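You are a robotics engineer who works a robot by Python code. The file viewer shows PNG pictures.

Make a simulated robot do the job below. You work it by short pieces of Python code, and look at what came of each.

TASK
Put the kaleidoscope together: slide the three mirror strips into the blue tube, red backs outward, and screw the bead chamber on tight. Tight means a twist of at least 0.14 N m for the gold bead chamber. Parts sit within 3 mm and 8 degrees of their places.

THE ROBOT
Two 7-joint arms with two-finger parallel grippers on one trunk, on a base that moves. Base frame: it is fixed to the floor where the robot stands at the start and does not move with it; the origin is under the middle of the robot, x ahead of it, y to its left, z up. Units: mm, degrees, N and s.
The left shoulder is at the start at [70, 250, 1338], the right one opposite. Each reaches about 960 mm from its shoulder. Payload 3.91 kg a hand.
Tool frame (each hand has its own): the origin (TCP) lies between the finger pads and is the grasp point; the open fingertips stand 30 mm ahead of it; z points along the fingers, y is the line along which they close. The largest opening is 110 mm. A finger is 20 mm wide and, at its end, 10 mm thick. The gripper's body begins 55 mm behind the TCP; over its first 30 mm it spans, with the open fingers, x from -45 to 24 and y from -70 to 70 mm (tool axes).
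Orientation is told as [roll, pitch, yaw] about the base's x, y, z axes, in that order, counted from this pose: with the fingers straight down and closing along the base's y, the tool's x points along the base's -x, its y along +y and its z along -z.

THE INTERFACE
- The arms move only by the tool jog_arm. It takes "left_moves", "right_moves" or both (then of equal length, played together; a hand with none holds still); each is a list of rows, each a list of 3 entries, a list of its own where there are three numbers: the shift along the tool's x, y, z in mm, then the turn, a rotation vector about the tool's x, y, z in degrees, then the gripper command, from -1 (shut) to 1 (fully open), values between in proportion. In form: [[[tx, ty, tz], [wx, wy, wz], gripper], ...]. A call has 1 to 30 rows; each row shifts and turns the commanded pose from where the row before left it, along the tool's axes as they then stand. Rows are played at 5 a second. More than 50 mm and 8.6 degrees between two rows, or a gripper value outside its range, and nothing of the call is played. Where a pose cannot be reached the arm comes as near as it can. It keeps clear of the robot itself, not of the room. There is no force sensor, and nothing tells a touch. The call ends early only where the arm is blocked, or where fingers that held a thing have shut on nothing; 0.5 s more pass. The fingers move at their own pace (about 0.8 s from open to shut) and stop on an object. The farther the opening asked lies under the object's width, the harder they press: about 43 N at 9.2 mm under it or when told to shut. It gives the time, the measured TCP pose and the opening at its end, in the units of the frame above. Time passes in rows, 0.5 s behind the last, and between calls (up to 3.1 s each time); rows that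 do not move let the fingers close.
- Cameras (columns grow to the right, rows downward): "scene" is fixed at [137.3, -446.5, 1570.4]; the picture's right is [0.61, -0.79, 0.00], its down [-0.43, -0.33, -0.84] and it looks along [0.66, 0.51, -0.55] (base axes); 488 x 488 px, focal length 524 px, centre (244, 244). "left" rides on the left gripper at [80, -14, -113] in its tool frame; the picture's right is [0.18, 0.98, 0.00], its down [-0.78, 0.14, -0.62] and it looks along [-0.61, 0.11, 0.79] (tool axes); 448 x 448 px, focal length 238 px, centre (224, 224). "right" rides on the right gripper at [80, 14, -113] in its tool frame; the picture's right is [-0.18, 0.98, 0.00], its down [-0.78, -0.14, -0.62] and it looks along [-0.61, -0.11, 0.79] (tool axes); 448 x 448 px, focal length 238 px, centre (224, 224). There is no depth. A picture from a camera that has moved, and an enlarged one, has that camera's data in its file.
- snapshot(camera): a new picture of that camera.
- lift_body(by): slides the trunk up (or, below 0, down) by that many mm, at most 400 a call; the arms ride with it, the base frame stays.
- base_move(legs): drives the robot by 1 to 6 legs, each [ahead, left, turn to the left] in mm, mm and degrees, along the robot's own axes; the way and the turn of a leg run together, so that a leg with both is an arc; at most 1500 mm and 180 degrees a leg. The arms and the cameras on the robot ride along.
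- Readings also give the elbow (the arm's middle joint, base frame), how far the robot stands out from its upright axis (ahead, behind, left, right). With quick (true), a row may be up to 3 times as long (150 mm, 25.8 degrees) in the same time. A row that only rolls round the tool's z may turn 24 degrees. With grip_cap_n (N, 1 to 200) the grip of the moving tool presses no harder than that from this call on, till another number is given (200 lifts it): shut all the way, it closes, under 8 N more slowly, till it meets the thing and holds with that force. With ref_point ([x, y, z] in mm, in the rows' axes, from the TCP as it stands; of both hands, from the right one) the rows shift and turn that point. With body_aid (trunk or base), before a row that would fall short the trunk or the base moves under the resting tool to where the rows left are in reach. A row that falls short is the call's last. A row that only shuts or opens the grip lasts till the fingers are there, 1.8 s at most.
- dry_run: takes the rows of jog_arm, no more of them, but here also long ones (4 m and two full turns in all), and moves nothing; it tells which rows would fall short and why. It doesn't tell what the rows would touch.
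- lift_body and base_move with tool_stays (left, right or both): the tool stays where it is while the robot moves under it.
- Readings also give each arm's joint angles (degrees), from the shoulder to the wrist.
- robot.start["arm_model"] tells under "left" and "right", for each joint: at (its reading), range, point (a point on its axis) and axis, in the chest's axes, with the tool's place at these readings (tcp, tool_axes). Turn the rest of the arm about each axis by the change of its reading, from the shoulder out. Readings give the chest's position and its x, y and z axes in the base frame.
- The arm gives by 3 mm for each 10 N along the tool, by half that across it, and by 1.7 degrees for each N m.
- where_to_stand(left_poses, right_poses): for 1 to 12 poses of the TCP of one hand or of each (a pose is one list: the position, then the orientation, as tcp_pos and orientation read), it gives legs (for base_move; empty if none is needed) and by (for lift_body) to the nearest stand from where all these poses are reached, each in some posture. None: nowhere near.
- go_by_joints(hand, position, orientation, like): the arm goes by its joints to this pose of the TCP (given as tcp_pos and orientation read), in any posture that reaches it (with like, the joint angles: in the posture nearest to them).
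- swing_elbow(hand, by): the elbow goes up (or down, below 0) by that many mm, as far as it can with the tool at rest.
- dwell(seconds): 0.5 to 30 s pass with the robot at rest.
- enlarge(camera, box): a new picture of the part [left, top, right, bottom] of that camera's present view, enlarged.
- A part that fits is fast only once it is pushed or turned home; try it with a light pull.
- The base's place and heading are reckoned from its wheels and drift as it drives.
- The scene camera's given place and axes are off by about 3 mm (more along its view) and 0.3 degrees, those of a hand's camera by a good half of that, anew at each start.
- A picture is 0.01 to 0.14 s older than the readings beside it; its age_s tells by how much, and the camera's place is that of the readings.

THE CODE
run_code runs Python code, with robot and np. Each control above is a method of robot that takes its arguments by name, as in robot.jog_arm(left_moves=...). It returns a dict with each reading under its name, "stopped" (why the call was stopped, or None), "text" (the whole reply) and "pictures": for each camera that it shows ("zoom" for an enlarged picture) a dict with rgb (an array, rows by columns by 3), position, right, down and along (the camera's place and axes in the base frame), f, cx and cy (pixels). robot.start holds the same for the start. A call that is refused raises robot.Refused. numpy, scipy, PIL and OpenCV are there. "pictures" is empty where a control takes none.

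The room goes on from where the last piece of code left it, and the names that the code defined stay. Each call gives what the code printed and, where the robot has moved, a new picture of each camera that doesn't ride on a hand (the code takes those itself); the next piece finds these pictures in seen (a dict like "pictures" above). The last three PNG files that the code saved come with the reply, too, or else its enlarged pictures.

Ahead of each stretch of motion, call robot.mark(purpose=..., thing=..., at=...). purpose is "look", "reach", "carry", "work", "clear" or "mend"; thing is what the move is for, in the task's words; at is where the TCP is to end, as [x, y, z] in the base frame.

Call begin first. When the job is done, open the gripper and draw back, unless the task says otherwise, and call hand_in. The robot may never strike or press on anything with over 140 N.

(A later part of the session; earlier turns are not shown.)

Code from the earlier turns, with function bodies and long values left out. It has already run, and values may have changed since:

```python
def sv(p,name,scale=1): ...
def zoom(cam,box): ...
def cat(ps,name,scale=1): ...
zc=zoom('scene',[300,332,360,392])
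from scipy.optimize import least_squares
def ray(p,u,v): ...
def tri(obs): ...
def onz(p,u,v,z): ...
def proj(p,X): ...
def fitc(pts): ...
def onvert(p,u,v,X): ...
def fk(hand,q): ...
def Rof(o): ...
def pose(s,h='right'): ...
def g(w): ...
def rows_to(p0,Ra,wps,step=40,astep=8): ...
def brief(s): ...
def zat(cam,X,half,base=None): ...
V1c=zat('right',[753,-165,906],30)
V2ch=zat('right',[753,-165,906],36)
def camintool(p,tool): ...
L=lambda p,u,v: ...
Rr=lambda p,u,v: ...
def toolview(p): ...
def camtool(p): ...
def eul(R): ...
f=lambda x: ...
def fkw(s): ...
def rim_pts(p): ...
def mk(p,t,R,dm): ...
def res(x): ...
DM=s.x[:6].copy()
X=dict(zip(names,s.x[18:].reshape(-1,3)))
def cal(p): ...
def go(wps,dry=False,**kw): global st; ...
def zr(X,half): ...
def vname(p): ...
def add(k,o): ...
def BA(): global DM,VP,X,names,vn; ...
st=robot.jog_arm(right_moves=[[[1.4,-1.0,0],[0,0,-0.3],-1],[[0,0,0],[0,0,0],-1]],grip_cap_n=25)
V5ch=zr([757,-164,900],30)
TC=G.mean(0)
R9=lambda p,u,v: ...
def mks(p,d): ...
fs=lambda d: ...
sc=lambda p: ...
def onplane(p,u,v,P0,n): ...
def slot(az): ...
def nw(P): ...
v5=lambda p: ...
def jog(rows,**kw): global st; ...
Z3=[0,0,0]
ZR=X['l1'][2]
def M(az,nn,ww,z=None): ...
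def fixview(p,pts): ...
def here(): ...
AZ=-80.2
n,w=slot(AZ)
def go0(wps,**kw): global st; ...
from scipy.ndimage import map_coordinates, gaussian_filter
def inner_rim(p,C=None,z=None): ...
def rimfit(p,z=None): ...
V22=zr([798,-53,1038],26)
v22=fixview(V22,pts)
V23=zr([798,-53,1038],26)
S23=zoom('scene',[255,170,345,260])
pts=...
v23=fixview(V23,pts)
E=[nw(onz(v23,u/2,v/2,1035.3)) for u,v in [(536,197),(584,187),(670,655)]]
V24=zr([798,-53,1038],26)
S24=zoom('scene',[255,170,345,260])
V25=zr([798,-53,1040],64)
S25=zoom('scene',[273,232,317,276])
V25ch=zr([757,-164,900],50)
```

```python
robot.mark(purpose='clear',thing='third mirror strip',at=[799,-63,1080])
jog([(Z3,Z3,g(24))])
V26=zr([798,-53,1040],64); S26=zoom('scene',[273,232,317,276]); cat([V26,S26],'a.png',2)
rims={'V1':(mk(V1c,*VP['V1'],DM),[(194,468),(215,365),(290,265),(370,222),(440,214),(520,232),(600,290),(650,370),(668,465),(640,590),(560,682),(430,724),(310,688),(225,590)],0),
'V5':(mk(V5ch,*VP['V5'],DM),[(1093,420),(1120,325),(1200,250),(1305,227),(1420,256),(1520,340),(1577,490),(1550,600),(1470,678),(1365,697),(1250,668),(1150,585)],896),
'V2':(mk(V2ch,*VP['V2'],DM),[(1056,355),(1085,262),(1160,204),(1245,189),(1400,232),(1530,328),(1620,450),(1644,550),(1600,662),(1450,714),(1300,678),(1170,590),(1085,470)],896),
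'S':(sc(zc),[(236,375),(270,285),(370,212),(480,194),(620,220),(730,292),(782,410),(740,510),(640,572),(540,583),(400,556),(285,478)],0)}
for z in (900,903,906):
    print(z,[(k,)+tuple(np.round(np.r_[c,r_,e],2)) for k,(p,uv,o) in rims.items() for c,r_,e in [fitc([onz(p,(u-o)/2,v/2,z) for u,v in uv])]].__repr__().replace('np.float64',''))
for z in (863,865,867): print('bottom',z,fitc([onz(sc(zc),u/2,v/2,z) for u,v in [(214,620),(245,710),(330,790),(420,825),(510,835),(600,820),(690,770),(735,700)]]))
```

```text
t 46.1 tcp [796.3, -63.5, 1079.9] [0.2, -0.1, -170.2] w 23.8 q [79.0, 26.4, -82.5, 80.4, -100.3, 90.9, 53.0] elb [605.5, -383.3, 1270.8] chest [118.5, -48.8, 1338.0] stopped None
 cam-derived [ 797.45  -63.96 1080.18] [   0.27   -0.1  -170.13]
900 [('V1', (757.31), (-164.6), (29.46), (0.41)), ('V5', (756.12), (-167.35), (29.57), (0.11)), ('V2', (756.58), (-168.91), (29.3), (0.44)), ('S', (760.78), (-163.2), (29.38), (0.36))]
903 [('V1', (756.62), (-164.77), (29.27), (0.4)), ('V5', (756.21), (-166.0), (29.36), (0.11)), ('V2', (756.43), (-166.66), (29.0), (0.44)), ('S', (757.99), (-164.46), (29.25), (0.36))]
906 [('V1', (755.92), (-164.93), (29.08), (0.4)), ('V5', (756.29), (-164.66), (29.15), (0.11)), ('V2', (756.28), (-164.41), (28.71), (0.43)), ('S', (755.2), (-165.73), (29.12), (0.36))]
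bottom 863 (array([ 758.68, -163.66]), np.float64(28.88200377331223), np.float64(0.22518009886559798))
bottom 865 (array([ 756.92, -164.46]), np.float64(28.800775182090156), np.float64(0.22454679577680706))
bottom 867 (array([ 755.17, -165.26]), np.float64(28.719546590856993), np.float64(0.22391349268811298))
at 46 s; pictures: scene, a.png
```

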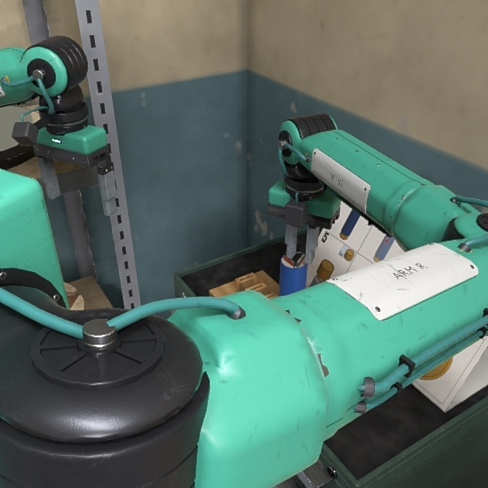

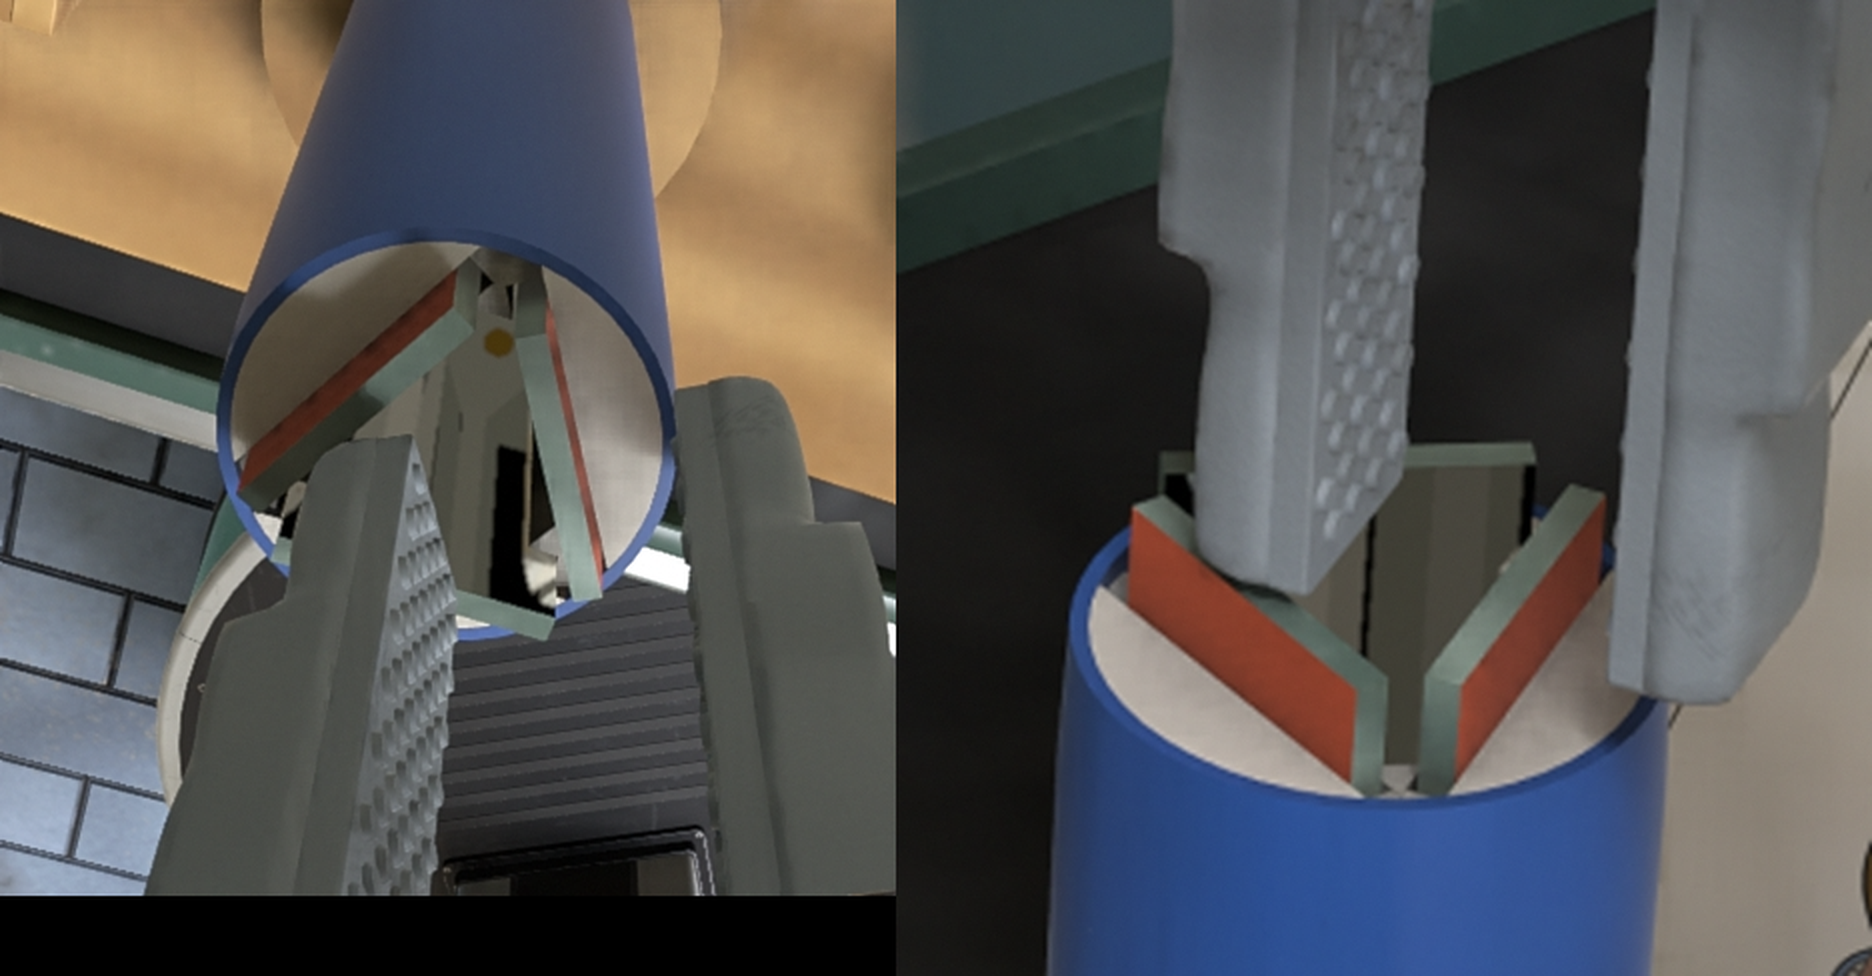

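```python
print('strip3 top',nw(onplane(sc(S26),(1462-896)/2,686/2,TC+13.3*n,n)))
CH=np.array([756.3,-164.8,905.5])
t,R=here()
robot.mark(purpose='reach',thing='bead chamber',at=[756.3,-164.8,925])
wps=[(t+[0,-3,16],[0,0,-163],g(60),20),([760,-155,1085],[0,0,-92],g(82),30),([756.3,-164.8,1005],[0,0,-20.4],g(82),30),([756.3,-164.8,925],[0,0,-20.4],g(82),22)]
go(wps,dry=True)
go0(wps)
V27=zr(CH,80); V27f=cal(robot.snapshot(camera='right')['pictures']['right']); cat([V27,V27f],'a.png',2)
S27=zoom('scene',[273,232,317,276]); sv(S27,'b.png',2)
```

```text
strip3 top [  13.3   -13.24 1045.04]
23 every row is in reach
t 51.9 tcp [755.5, -164.0, 926.2] [0.1, 0.2, -20.2] w 82.2 q [70.2, 38.5, -93.2, 87.2, -105.2, 73.8, -99.0] elb [559.0, -465.5, 1227.3] chest [118.3, -49.3, 1337.5] stopped None
 est [ 756.88 -163.63  926.32] [  0.13   0.18 -20.21] miss [0.58 1.17 1.32]
at 52 s; pictures: scene, a.png, b.png
```

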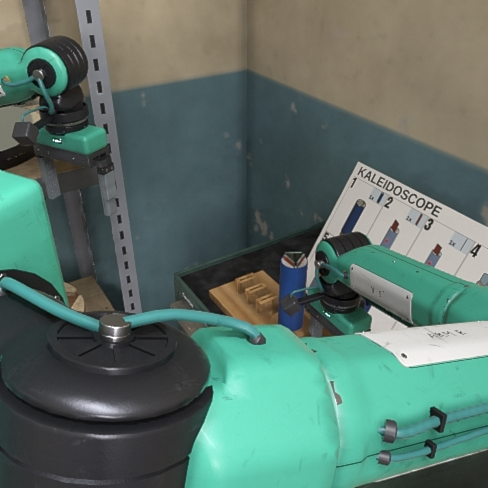

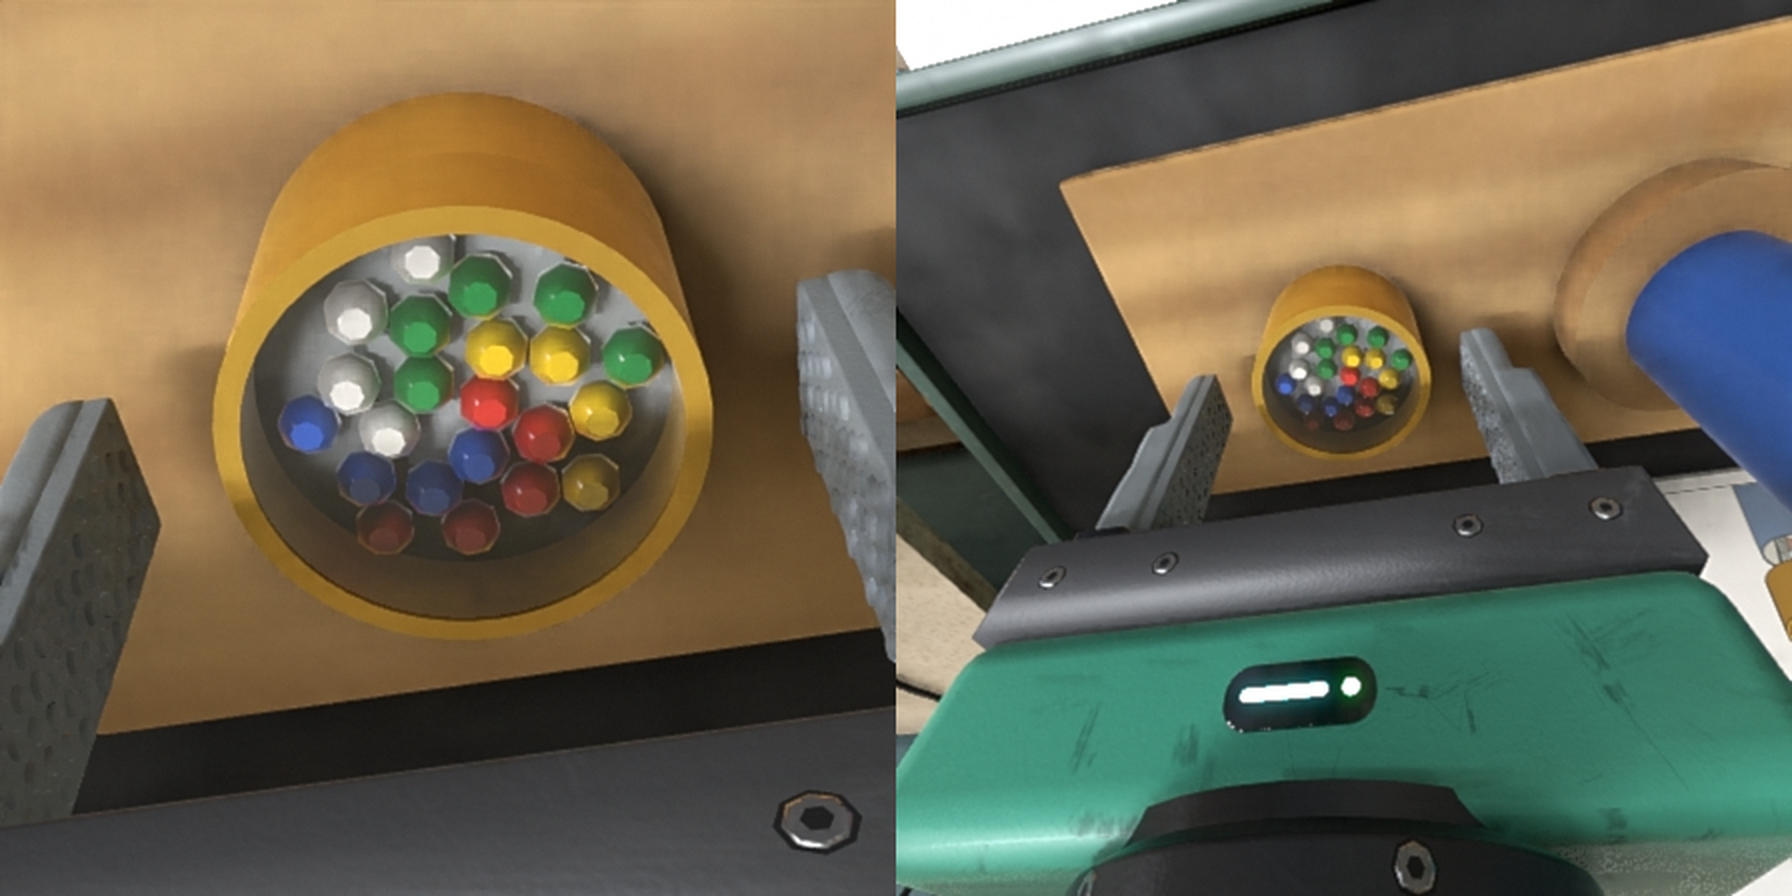

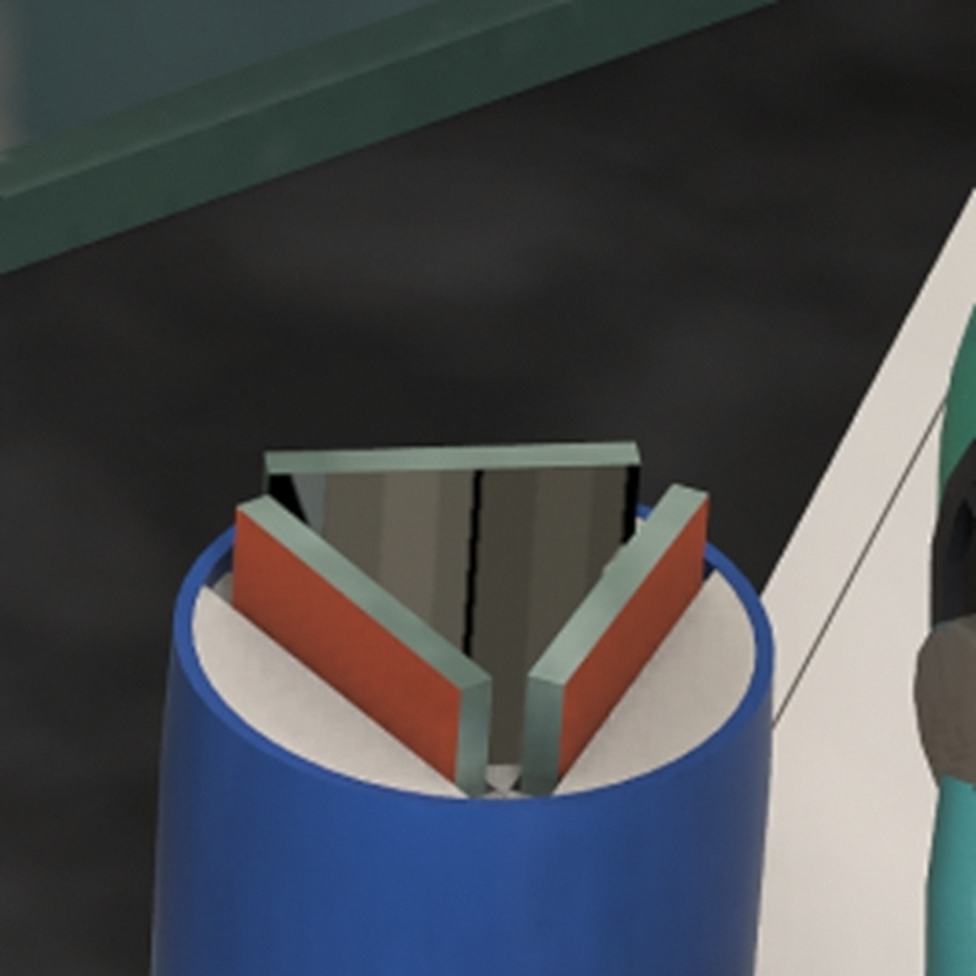

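```python
def tv(p): return mk(p,np.zeros(3),np.eye(3),DM)
top=[(213,425),(235,340),(300,265),(390,218),(480,205),(570,222),(650,272),(700,345),(713,415),(690,505),(620,590),(540,630),(465,640),(380,626),(290,575),(232,500)]
bot=[(270,215),(300,168),(350,125),(410,99),(470,92),(530,102),(590,135),(640,186)]
for z in (19,21,23): print(z,fitc([onz(tv(V27),u/2,v/2,z) for u,v in top]),fitc([onz(tv(V27),u/2,v/2,z+40) for u,v in bot]))
v27=fixview(V27,[(X['bead_r'],491,412),(X['bead_b'],308,435),(X['bead_y'],591,492)]); print(v27['t'],v27['R'].T@(CH-v27['t']))
print('pad corners',[onplane(tv(V27),u/2,v/2,np.array([0,y,0]),np.array([0,1.,0])) for u,v,y in [(110,398,-41.1),(160,526,-41.1),(798,282,41.1),(800,412,41.1)]])
```

```text
19 (array([1.48, 0.57]), np.float64(28.768568174488255), np.float64(0.2952627803687661)) (array([0.68, 0.08]), np.float64(28.751082817292193), np.float64(0.1013938862806349))
21 (array([0.28, 0.34]), np.float64(29.201600828707267), np.float64(0.29970715955022936)) (array([-0.25, -0.1 ]), np.float64(29.083714843428506), np.float64(0.102566950058639))
23 (array([-0.91,  0.11]), np.float64(29.63463348292626), np.float64(0.30415153873169315)) (array([-1.18, -0.28]), np.float64(29.416346869564837), np.float64(0.1037400138366427))
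view fix [-1.05 -1.49  0.19 -0.   -0.    0.  ] 2.13
[ 756.2  -165.16  926.22] [-0.03  0.31 20.72]
pad corners [array([ 10.87, -41.1 ,  27.44]), array([ -7.94, -41.1 ,  27.19]), array([ 9.83, 41.1 , 29.71]), array([-8.51, 41.1 , 31.39])]
at 52 s; pictures: none, as the robot has not moved
```

```python
robot.mark(purpose='reach',thing='bead chamber',at=[756.3,-164.8,910])
jog([([0.2,0.2,9],Z3,g(68)),([0,0,7],Z3,g(68)),(Z3,Z3,-1)],grip_cap_n=8)
BOX=[144,110,304,270]
V28=cal(zoom('right',BOX))
robot.mark(purpose='carry',thing='bead chamber',at=[798,-52,1100])
t,R=here(); e=[0,0,eul(R)[2]]
if 54<st['right_grip_width']<60:
    go0([(t+[0,0,20],e,-1,20),(t+[0,0,100],e,-1,40),(t+[4,10,185],[0,0,10],-1,30),([775,-115,1108],[0,0,24],-1,30),([797,-55,1107],[0,0,44],-1,25),([798,-52,1100],[0,0,46],-1,10)])
V29=cal(zoom('right',BOX)); S29=zoom('scene',[262,205,326,269]); cat([V28,V29],'a.png',2); VL29=zoom('left',[0,180,80,260]); cat([VL29,S29],'b.png',2)
```

```text
t 54.0 tcp [754.6, -165.8, 909.6] [-0.1, 0.0, -20.4] w 57.7 q [69.0, 37.8, -93.7, 85.9, -106.2, 72.6, -99.1] elb [562.6, -462.8, 1217.9] chest [118.3, -49.3, 1337.5] stopped None
 cam-derived [ 755.99 -164.92  909.65] [ -0.04   0.03 -20.33]
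t 57.1 tcp [798.4, -49.7, 1099.7] [0.2, 0.1, 46.0] w 57.7 q [85.6, 25.2, -89.6, 79.5, -93.7, 87.6, -162.2] elb [612.3, -376.9, 1308.3] chest [118.1, -48.7, 1335.6] stopped None
 est [ 798.81  -49.43 1099.62] [ 0.24  0.08 46.01] miss [ 0.81  2.57 -0.38]
at 57 s; pictures: scene, a.png, b.png
```

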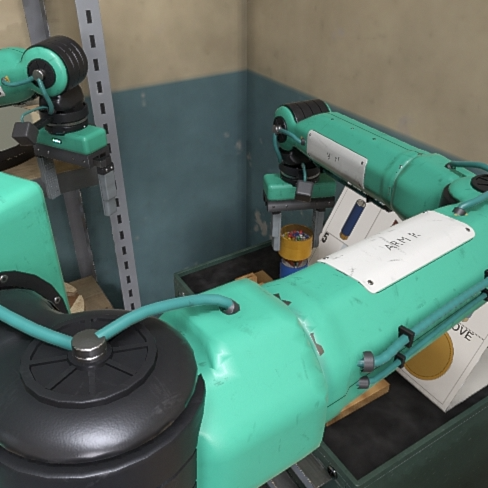

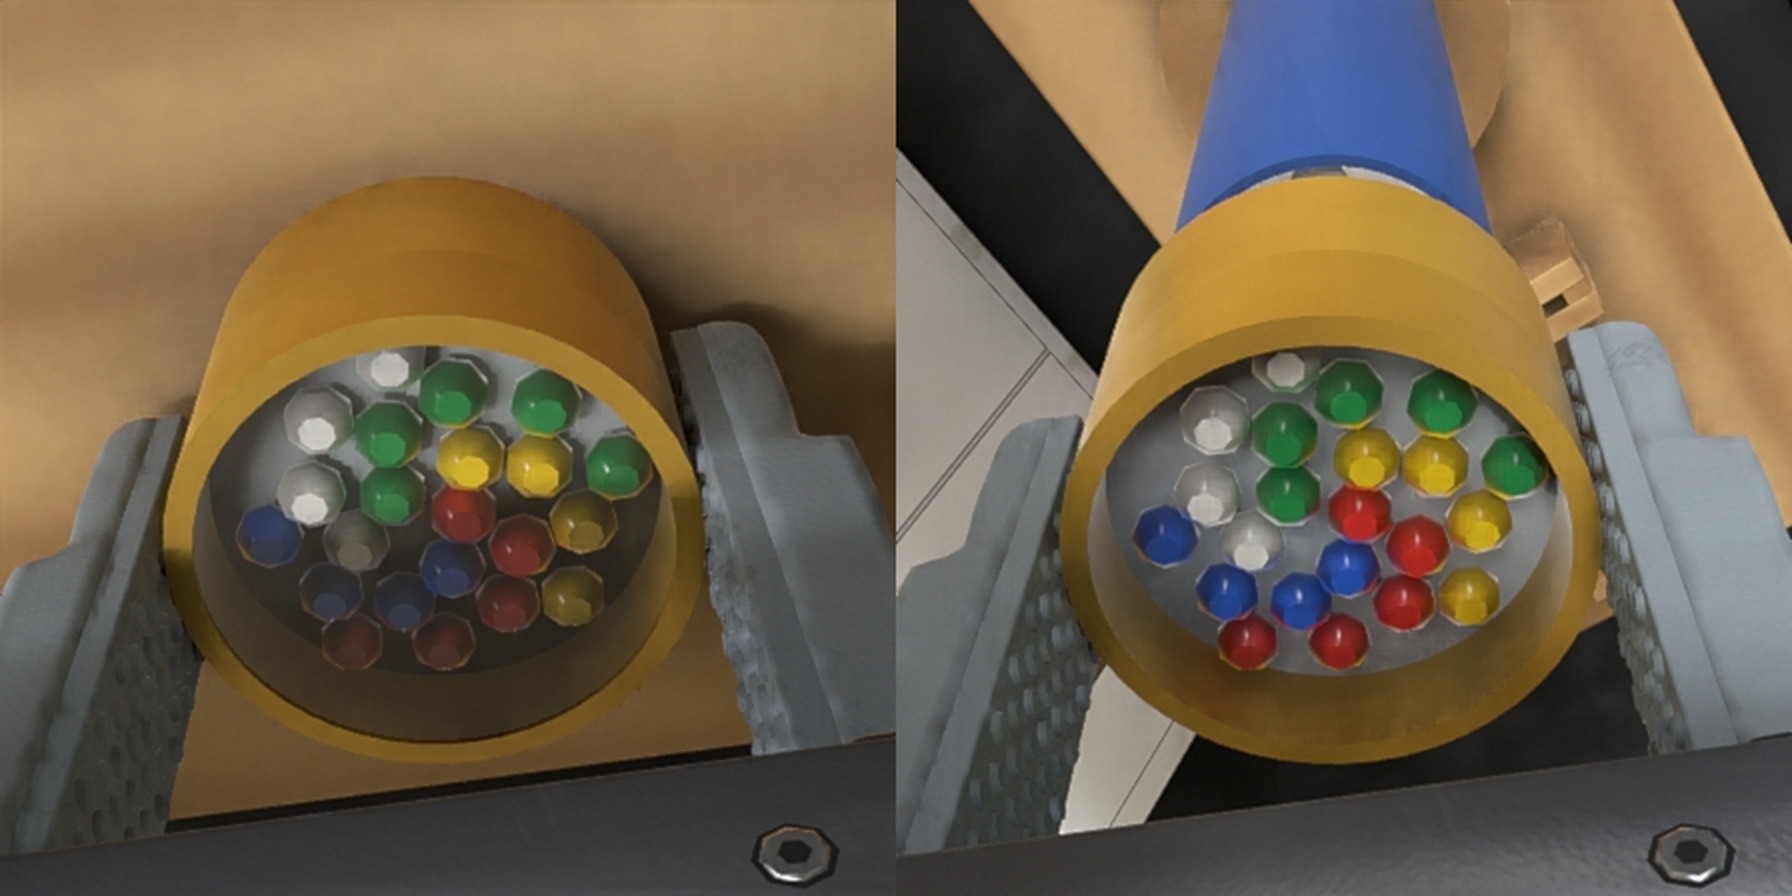

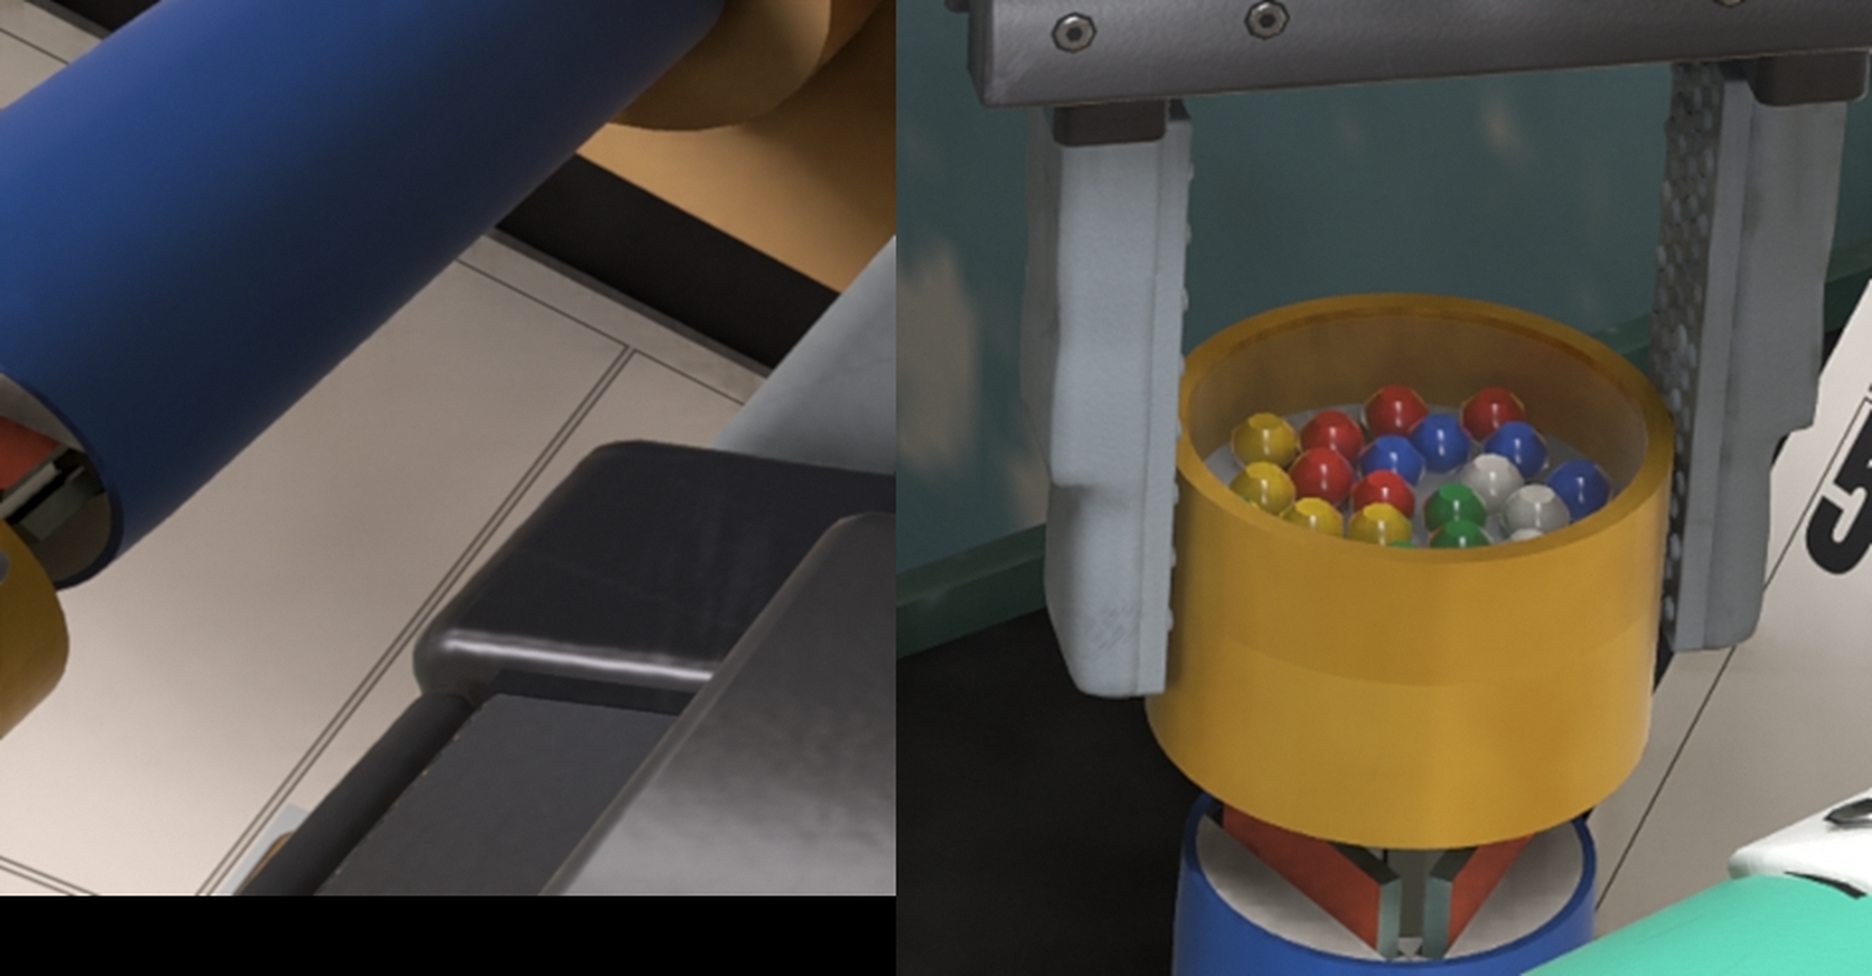

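```python
def edge_fit(p,c,r,z,a0,a1,feat,span=1.8,sign=0,fixr=True):
    im=np.array(p['rgb']).astype(float); F=gaussian_filter(feat(im),0.7); pts=[]
    for a in np.radians(np.linspace(a0,a1,50)):
        rr=np.linspace(r-span,r+span,73); Pn=np.c_[c[0]+rr*np.cos(a),c[1]+rr*np.sin(a),np.full(len(rr),z)]; uv=proj(p,Pn)
        if uv.min()<1 or uv.max()>im.shape[0]-2: continue
        d=np.gradient(map_coordinates(F,[uv[:,1]-.5,uv[:,0]-.5],order=3)); d=np.abs(d) if sign==0 else d*sign
        pts.append(Pn[np.argmax(d),:2])
    pts=np.array(pts)
    s=least_squares(lambda x:np.r_[np.linalg.norm(pts-x[:2],axis=1)-x[2],(x[2]-r)*(30 if fixr else 0.01)],[c[0],c[1],r],loss='cauchy' if not fixr else 'soft_l1',f_scale=0.15)
    return s.x,np.median(np.abs(s.fun))
ct=[(1059,540),(1085,450),(1150,375),(1240,328),(1330,316),(1430,331),(1520,385),(1580,460),(1599,535),(1575,635),(1500,715),(1420,752),(1330,764),(1230,748),(1140,700),(1078,620)]
cb=[(1130,285),(1175,232),(1230,198),(1290,180),(1335,176),(1390,183),(1450,207),(1495,240),(1530,285)]
for z in (3,4,5): print(z,fitc([onz(tv(V29),(u-896)/2,v/2,z) for u,v in ct]),fitc([onz(tv(V29),(u-896)/2,v/2,z+40) for u,v in cb]))
sb=[(1146,700),(1165,752),(1225,805),(1310,839),(1400,849),(1490,842),(1570,820),(1625,780),(1650,725)]
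stp=[(1178,415),(1210,352),(1300,305),(1410,292),(1530,308),(1630,362),(1672,440),(1630,515),(1540,553),(1440,563),(1320,547),(1220,493)]
tr=[(1180,840),(1200,893),(1260,938),(1330,959),(1400,966),(1480,958),(1550,926),(1596,860)]
print('tube in scene',fitc([onz(sc(S29),(u-896)/2,v/2,ZR) for u,v in tr]))
for z in (1055,1056): print(z,fitc([onz(sc(S29),(u-896)/2,v/2,z) for u,v in sb]),fitc([onz(sc(S29),(u-896)/2,v/2,z+40) for u,v in stp]))
V29b=cal(zoom('right',[188,112,258,182])); sv(V29b,'a.png',2)
```

```text
3 (array([ 0.43, -0.53]), np.float64(28.717100079620447), np.float64(0.1288135409327015)) (array([-0.84, -0.9 ]), np.float64(29.561400841954036), np.float64(0.05243615734543974))
4 (array([-0.26, -0.67]), np.float64(28.96281797456369), np.float64(0.12991573412179172)) (array([-1.36, -1.  ]), np.float64(29.74984581376551), np.float64(0.05277042195778437))
5 (array([-0.95, -0.81]), np.float64(29.208535869506925), np.float64(0.13101792731088124)) (array([-1.88, -1.11]), np.float64(29.938290785577014), np.float64(0.05310468657013068))
tube in scene (array([798.53, -51.3 ]), np.float64(24.320579285292037), np.float64(0.19718683784880686))
1055 (array([801.34, -49.85]), np.float64(29.230975494223394), np.float64(0.20787144052540368)) (array([800.2 , -51.85]), np.float64(28.61968173143789), np.float64(0.4857838868571512))
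1056 (array([800.06, -50.62]), np.float64(29.17466776529936), np.float64(0.20747101705239818)) (array([798.81, -52.68]), np.float64(28.559949005564174), np.float64(0.4847699973240845))
at 57 s; pictures: a.png
```

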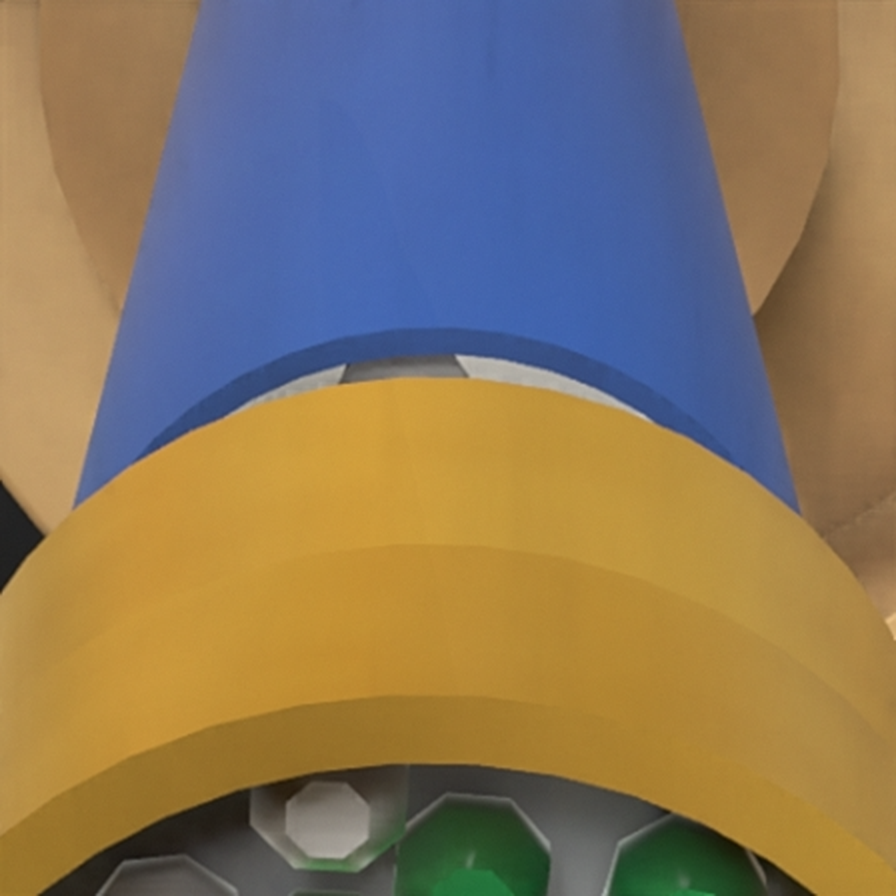

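```python
def fitr(pts,r):
    pts=np.array(pts)[:,:2]; c0=fitc(pts)[0]
    return least_squares(lambda c:np.linalg.norm(pts-c,axis=1)-r,c0).x
p=tv(V29b)
for z in (61.5,62.2,63): print(z,fitr([onz(p,u/2,v/2,z) for u,v in [(150,447),(220,386),(310,343),(430,327),(540,340),(640,381),(725,450)]],24),fitr([onz(p,u/2,v/2,z) for u,v in [(228,413),(285,382),(345,363),(456,354),(540,368),(600,391),(655,423)]],22.5))
print('chamber bottom',fitr([onz(p,u/2,v/2,44.1) for u,v in [(2,592),(75,510),(200,427),(340,384),(430,378),(560,392),(660,425),(803,516),(890,618)]],29))
def sil(p,a,b,z):
    o,d1=ray(p,a[0]/2,a[1]/2);o,d2=ray(p,b[0]/2,b[1]/2); N=np.cross(d1,d2);N/=np.linalg.norm(N); return N,N@o
N1,k1=sil(p,(201,2),(76,505),0);N2,k2=sil(p,(675,2),(801,512),0)
for N,k in((N1,k1),(N2,k2)): print('dist',N@np.array([2,-1.3,62])-k,N)
t,R=here(); print('by readings',R.T@(np.array([798.15,-51.9,ZR])-t))
a=fitr([onz(sc(S29),(u-896)/2,v/2,ZR) for u,v in tr],24); b=fitr([onz(sc(S29),(u-896)/2,v/2,1055.5) for u,v in sb],29); print('scene',a,b,R.T@np.r_[a-b,0])
```

```text
61.5 [ 1.2  -0.35] [ 1.22 -0.43]
62.2 [ 0.99 -0.39] [ 1.   -0.47]
63 [ 0.75 -0.44] [ 0.74 -0.52]
chamber bottom [-0.61 -0.5 ]
dist -23.148760974588583 [ 0.47 -0.88 -0.01]
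dist 25.40876569520858 [-0.12 -0.99 -0.  ]
by readings [ 2.15 -1.5  62.19]
scene [798.2 -51.5] [800.49 -50.37] [2.4  0.86 0.01]
at 57 s; pictures: none, as the robot has not moved
```

```python
robot.mark(purpose='carry',thing='bead chamber',at=[798,-52,1078])
jog([([1.8,0.5,5],Z3,-1),([0,0,7],Z3,-1),([0,0,4],Z3,-1),([0,0,3],Z3,-1),([0,0,2.5],Z3,-1)])
V30=cal(zoom('right',BOX)); SB=[262,222,326,286]; S30=zoom('scene',SB); cat([V30,S30],'a.png',2)
```

```text
t 58.3 tcp [797.0, -50.6, 1078.7] [0.2, 0.0, 45.9] w 57.7 q [84.0, 25.2, -90.2, 79.4, -94.9, 86.0, -162.1] elb [612.2, -374.1, 1298.1] chest [118.2, -48.2, 1335.5] stopped None
 cam-derived [ 797.03  -49.99 1078.78] [ 0.24 -0.04 45.95]
at 58 s; pictures: scene, a.png
```

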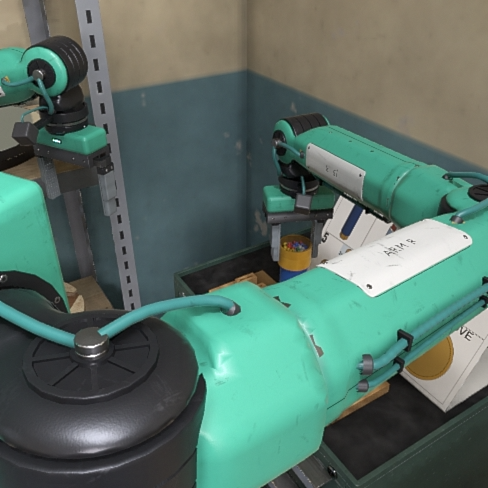

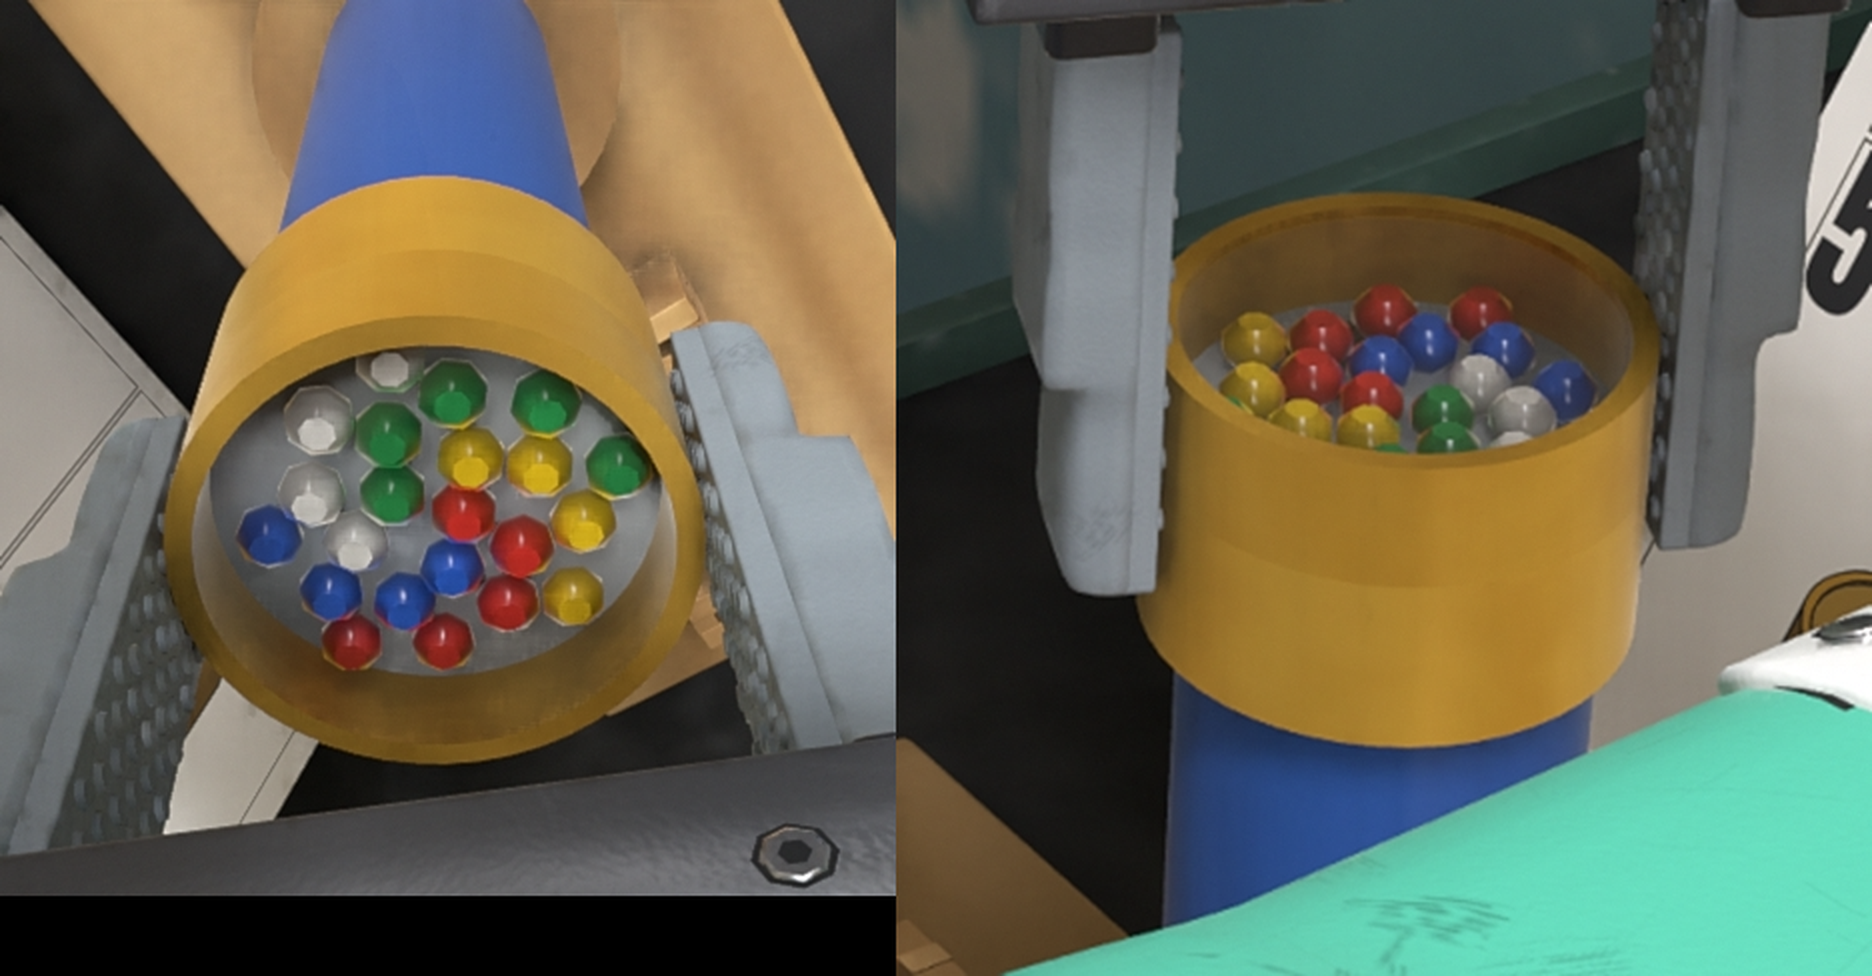

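```python
AX=np.array([798.2,-51.6])
def chz(S):
    p=sc(S); im=np.array(p['rgb']).astype(float); F=gaussian_filter((im[...,0]-im[...,2])/(im.sum(2)+20),0.7); out=[]
    a0=np.arctan2(*(np.array(p['position'])[:2]-AX)[::-1])
    for a in a0+np.radians(np.linspace(-40,40,17)):
        zz=np.arange(1005,1045,0.05); Pn=np.c_[np.full(len(zz),AX[0]+29*np.cos(a)),np.full(len(zz),AX[1]+29*np.sin(a)),zz]; uv=proj(p,Pn)
        f=map_coordinates(F,[uv[:,1]-.5,uv[:,0]-.5],order=1)
        i=np.where((f[:-1]<0.05)&(f[1:]>=0.05))[0]; i=[k for k in i if k>30 and k<len(zz)-30 and f[k-25]<-0.2 and f[k+25]>0.2]
        if i: out.append(zz[i[0]])
    return (round(float(np.median(out)),2),round(float(np.std(out)),2),len(out)) if out else None
def beadmap(V,zt_):
    p=tv(V); a=np.radians(np.arange(0,360,0.5)); rr=np.linspace(2,18,33); A,Rr_=np.meshgrid(a,rr)
    Pn=np.c_[(-0.3+Rr_*np.cos(A)).ravel(),(-0.6+Rr_*np.sin(A)).ravel(),np.full(A.size,zt_+11.5)]; uv=proj(p,Pn); im=np.array(V['rgb']).astype(float)
    C=np.stack([map_coordinates(im[...,k],[uv[:,1]-.5,uv[:,0]-.5],order=1) for k in range(3)],-1); C=C/(C.sum(1,keepdims=True)+10); C=C.reshape(A.shape+(3,)); C-=C.mean((0,1)); return C*np.sqrt(Rr_)[...,None]
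REF=beadmap(V29,4.1)
def slip(V):
    best=None
    for z in np.arange(-4,14,0.25):
        Bm=beadmap(V,z); c=np.fft.ifft(np.fft.fft(Bm,axis=1)*np.conj(np.fft.fft(REF,axis=1)),axis=1).real.sum((0,2))/np.sqrt((Bm**2).sum()*(REF**2).sum())
        i=np.argmax(c)
        if best is None or c[i]>best[2]: best=(float((i*0.5+180)%360-180),float(z),round(float(c[i]),2))
    return best
def look(name='a.png'):
    V=cal(zoom('right',BOX)); S=zoom('scene',SB); cat([V,S],name,1.5); print('  chamber bottom z',chz(S),' in hand (turn, top z, score)',slip(V)); return V,S
print(chz(S30),slip(V30))
robot.mark(purpose='work',thing='bead chamber',at=[798,-52,1074])
jog([([0,0,2],Z3,-1),([0,0,2],Z3,-1)]); V31,S31=look()
```

```text
(1035.4, 0.05, 17) (0.0, 4.0, 1.0)
t 59.2 tcp [795.3, -51.5, 1075.4] [0.1, -0.1, 45.9] w 57.7 q [83.8, 25.3, -90.4, 79.7, -95.1, 85.7, -161.9] elb [612.3, -374.8, 1296.6] chest [118.2, -48.2, 1335.5] stopped None
 cam-derived [ 795.87  -50.99 1075.38] [ 0.15 -0.09 45.91]
  chamber bottom z (1031.0, 0.13, 17)  in hand (turn, top z, score) (0.0, 4.0, 1.0)
at 59 s; pictures: scene, a.png
```

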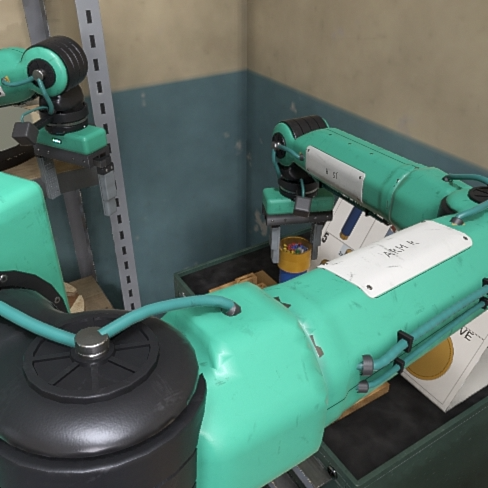

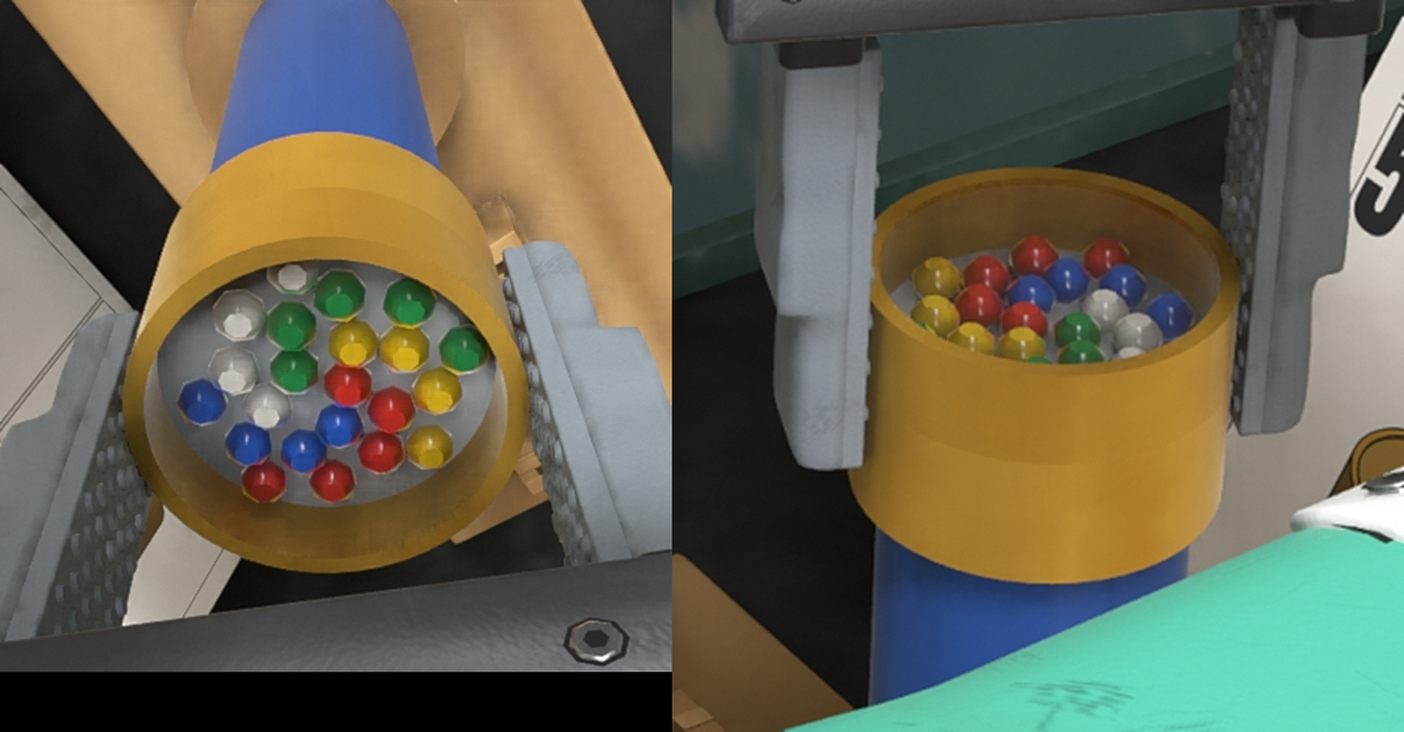

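```python
robot.mark(purpose='work',thing='bead chamber',at=[798,-52,1072])
jog([([-0.2,0,1.5],Z3,-1),([-0.2,0,1.5],Z3,-1)]); V32,S32=look()
```

```text
t 60.2 tcp [796.4, -50.8, 1073.4] [0.0, 0.0, 46.3] w 57.8 q [83.7, 25.1, -90.5, 79.3, -95.2, 85.7, -162.4] elb [610.7, -374.3, 1296.1] chest [117.8, -48.3, 1335.6] stopped None
 cam-derived [ 796.55  -50.29 1073.93] [ 0.03  0.01 46.29]
  chamber bottom z (1030.6, 0.09, 17)  in hand (turn, top z, score) (0.0, 4.0, 1.0)
at 60 s; pictures: scene, a.png
```

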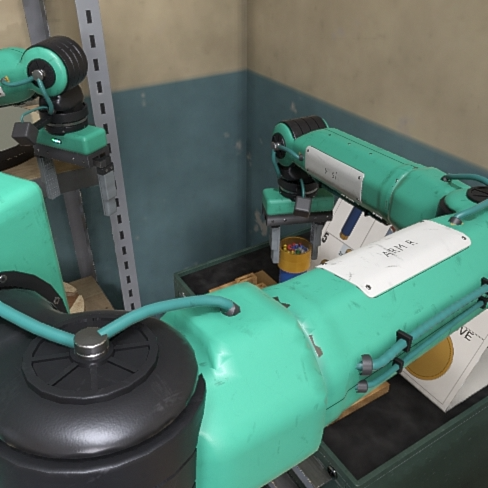

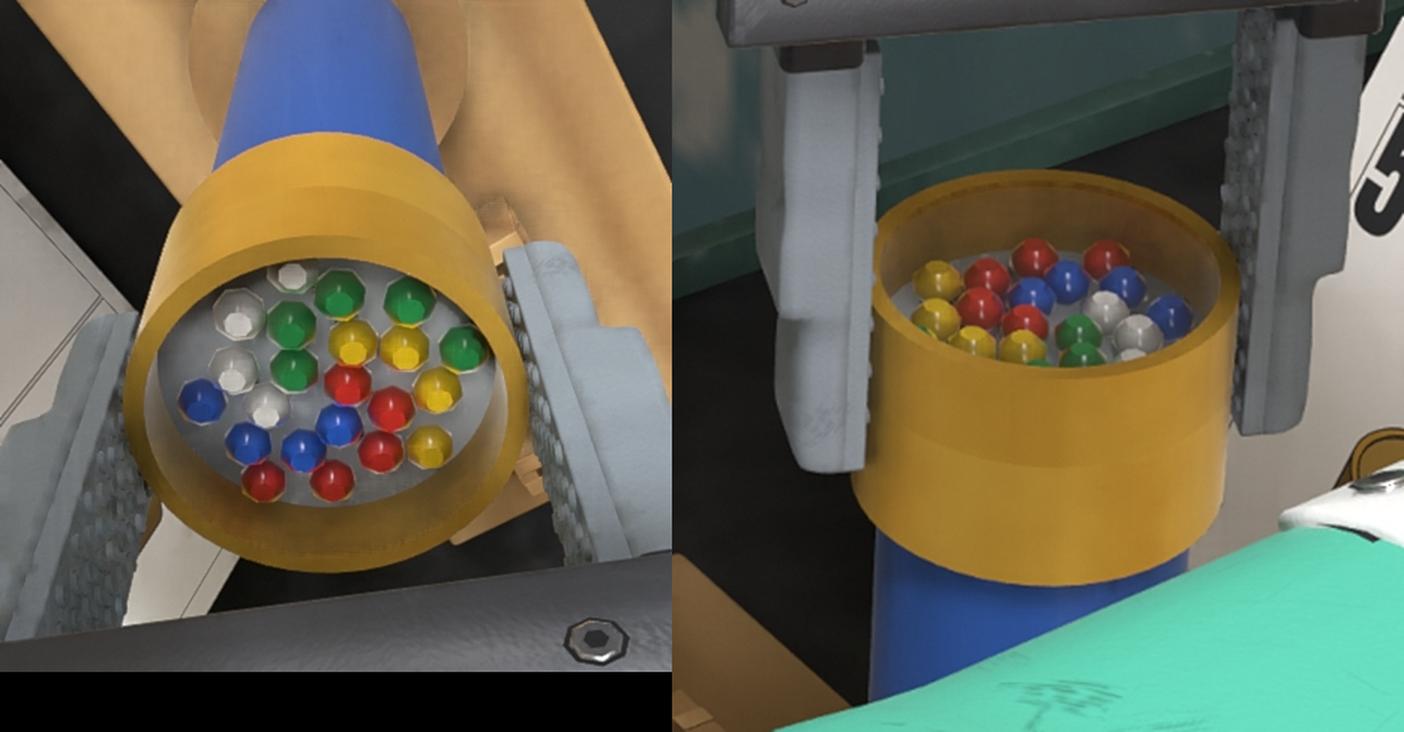

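```python
robot.mark(purpose='work',thing='bead chamber',at=[798,-52,1072])
CY=46.0
def turn(deg,dz=0,step=20,gr=-1,**kw):
    global CY
    k=int(np.ceil(abs(deg)/step)); jog([([0,0,dz/k],[0,0,deg/k],gr)]*k,**kw); CY-=deg
    y=eul(here()[1])[2]; print('  commanded yaw',CY,'lag',round((y-CY+180)%360-180,2))
turn(120); V33,S33=look()
```

```text
t 61.8 tcp [797.1, -51.4, 1073.4] [-0.1, -0.1, -73.8] w 57.8 q [81.2, 25.0, -86.6, 79.1, -97.9, 88.2, -42.8] elb [609.7, -375.2, 1281.3] chest [117.6, -48.5, 1335.6] stopped None
 cam-derived [ 797.82  -51.14 1073.88] [ -0.03  -0.08 -73.7 ]
  commanded yaw -74.0 lag 0.3
  chamber bottom z (1030.7, 0.24, 17)  in hand (turn, top z, score) (0.0, 3.25, 0.92)
at 62 s; pictures: scene, a.png
```

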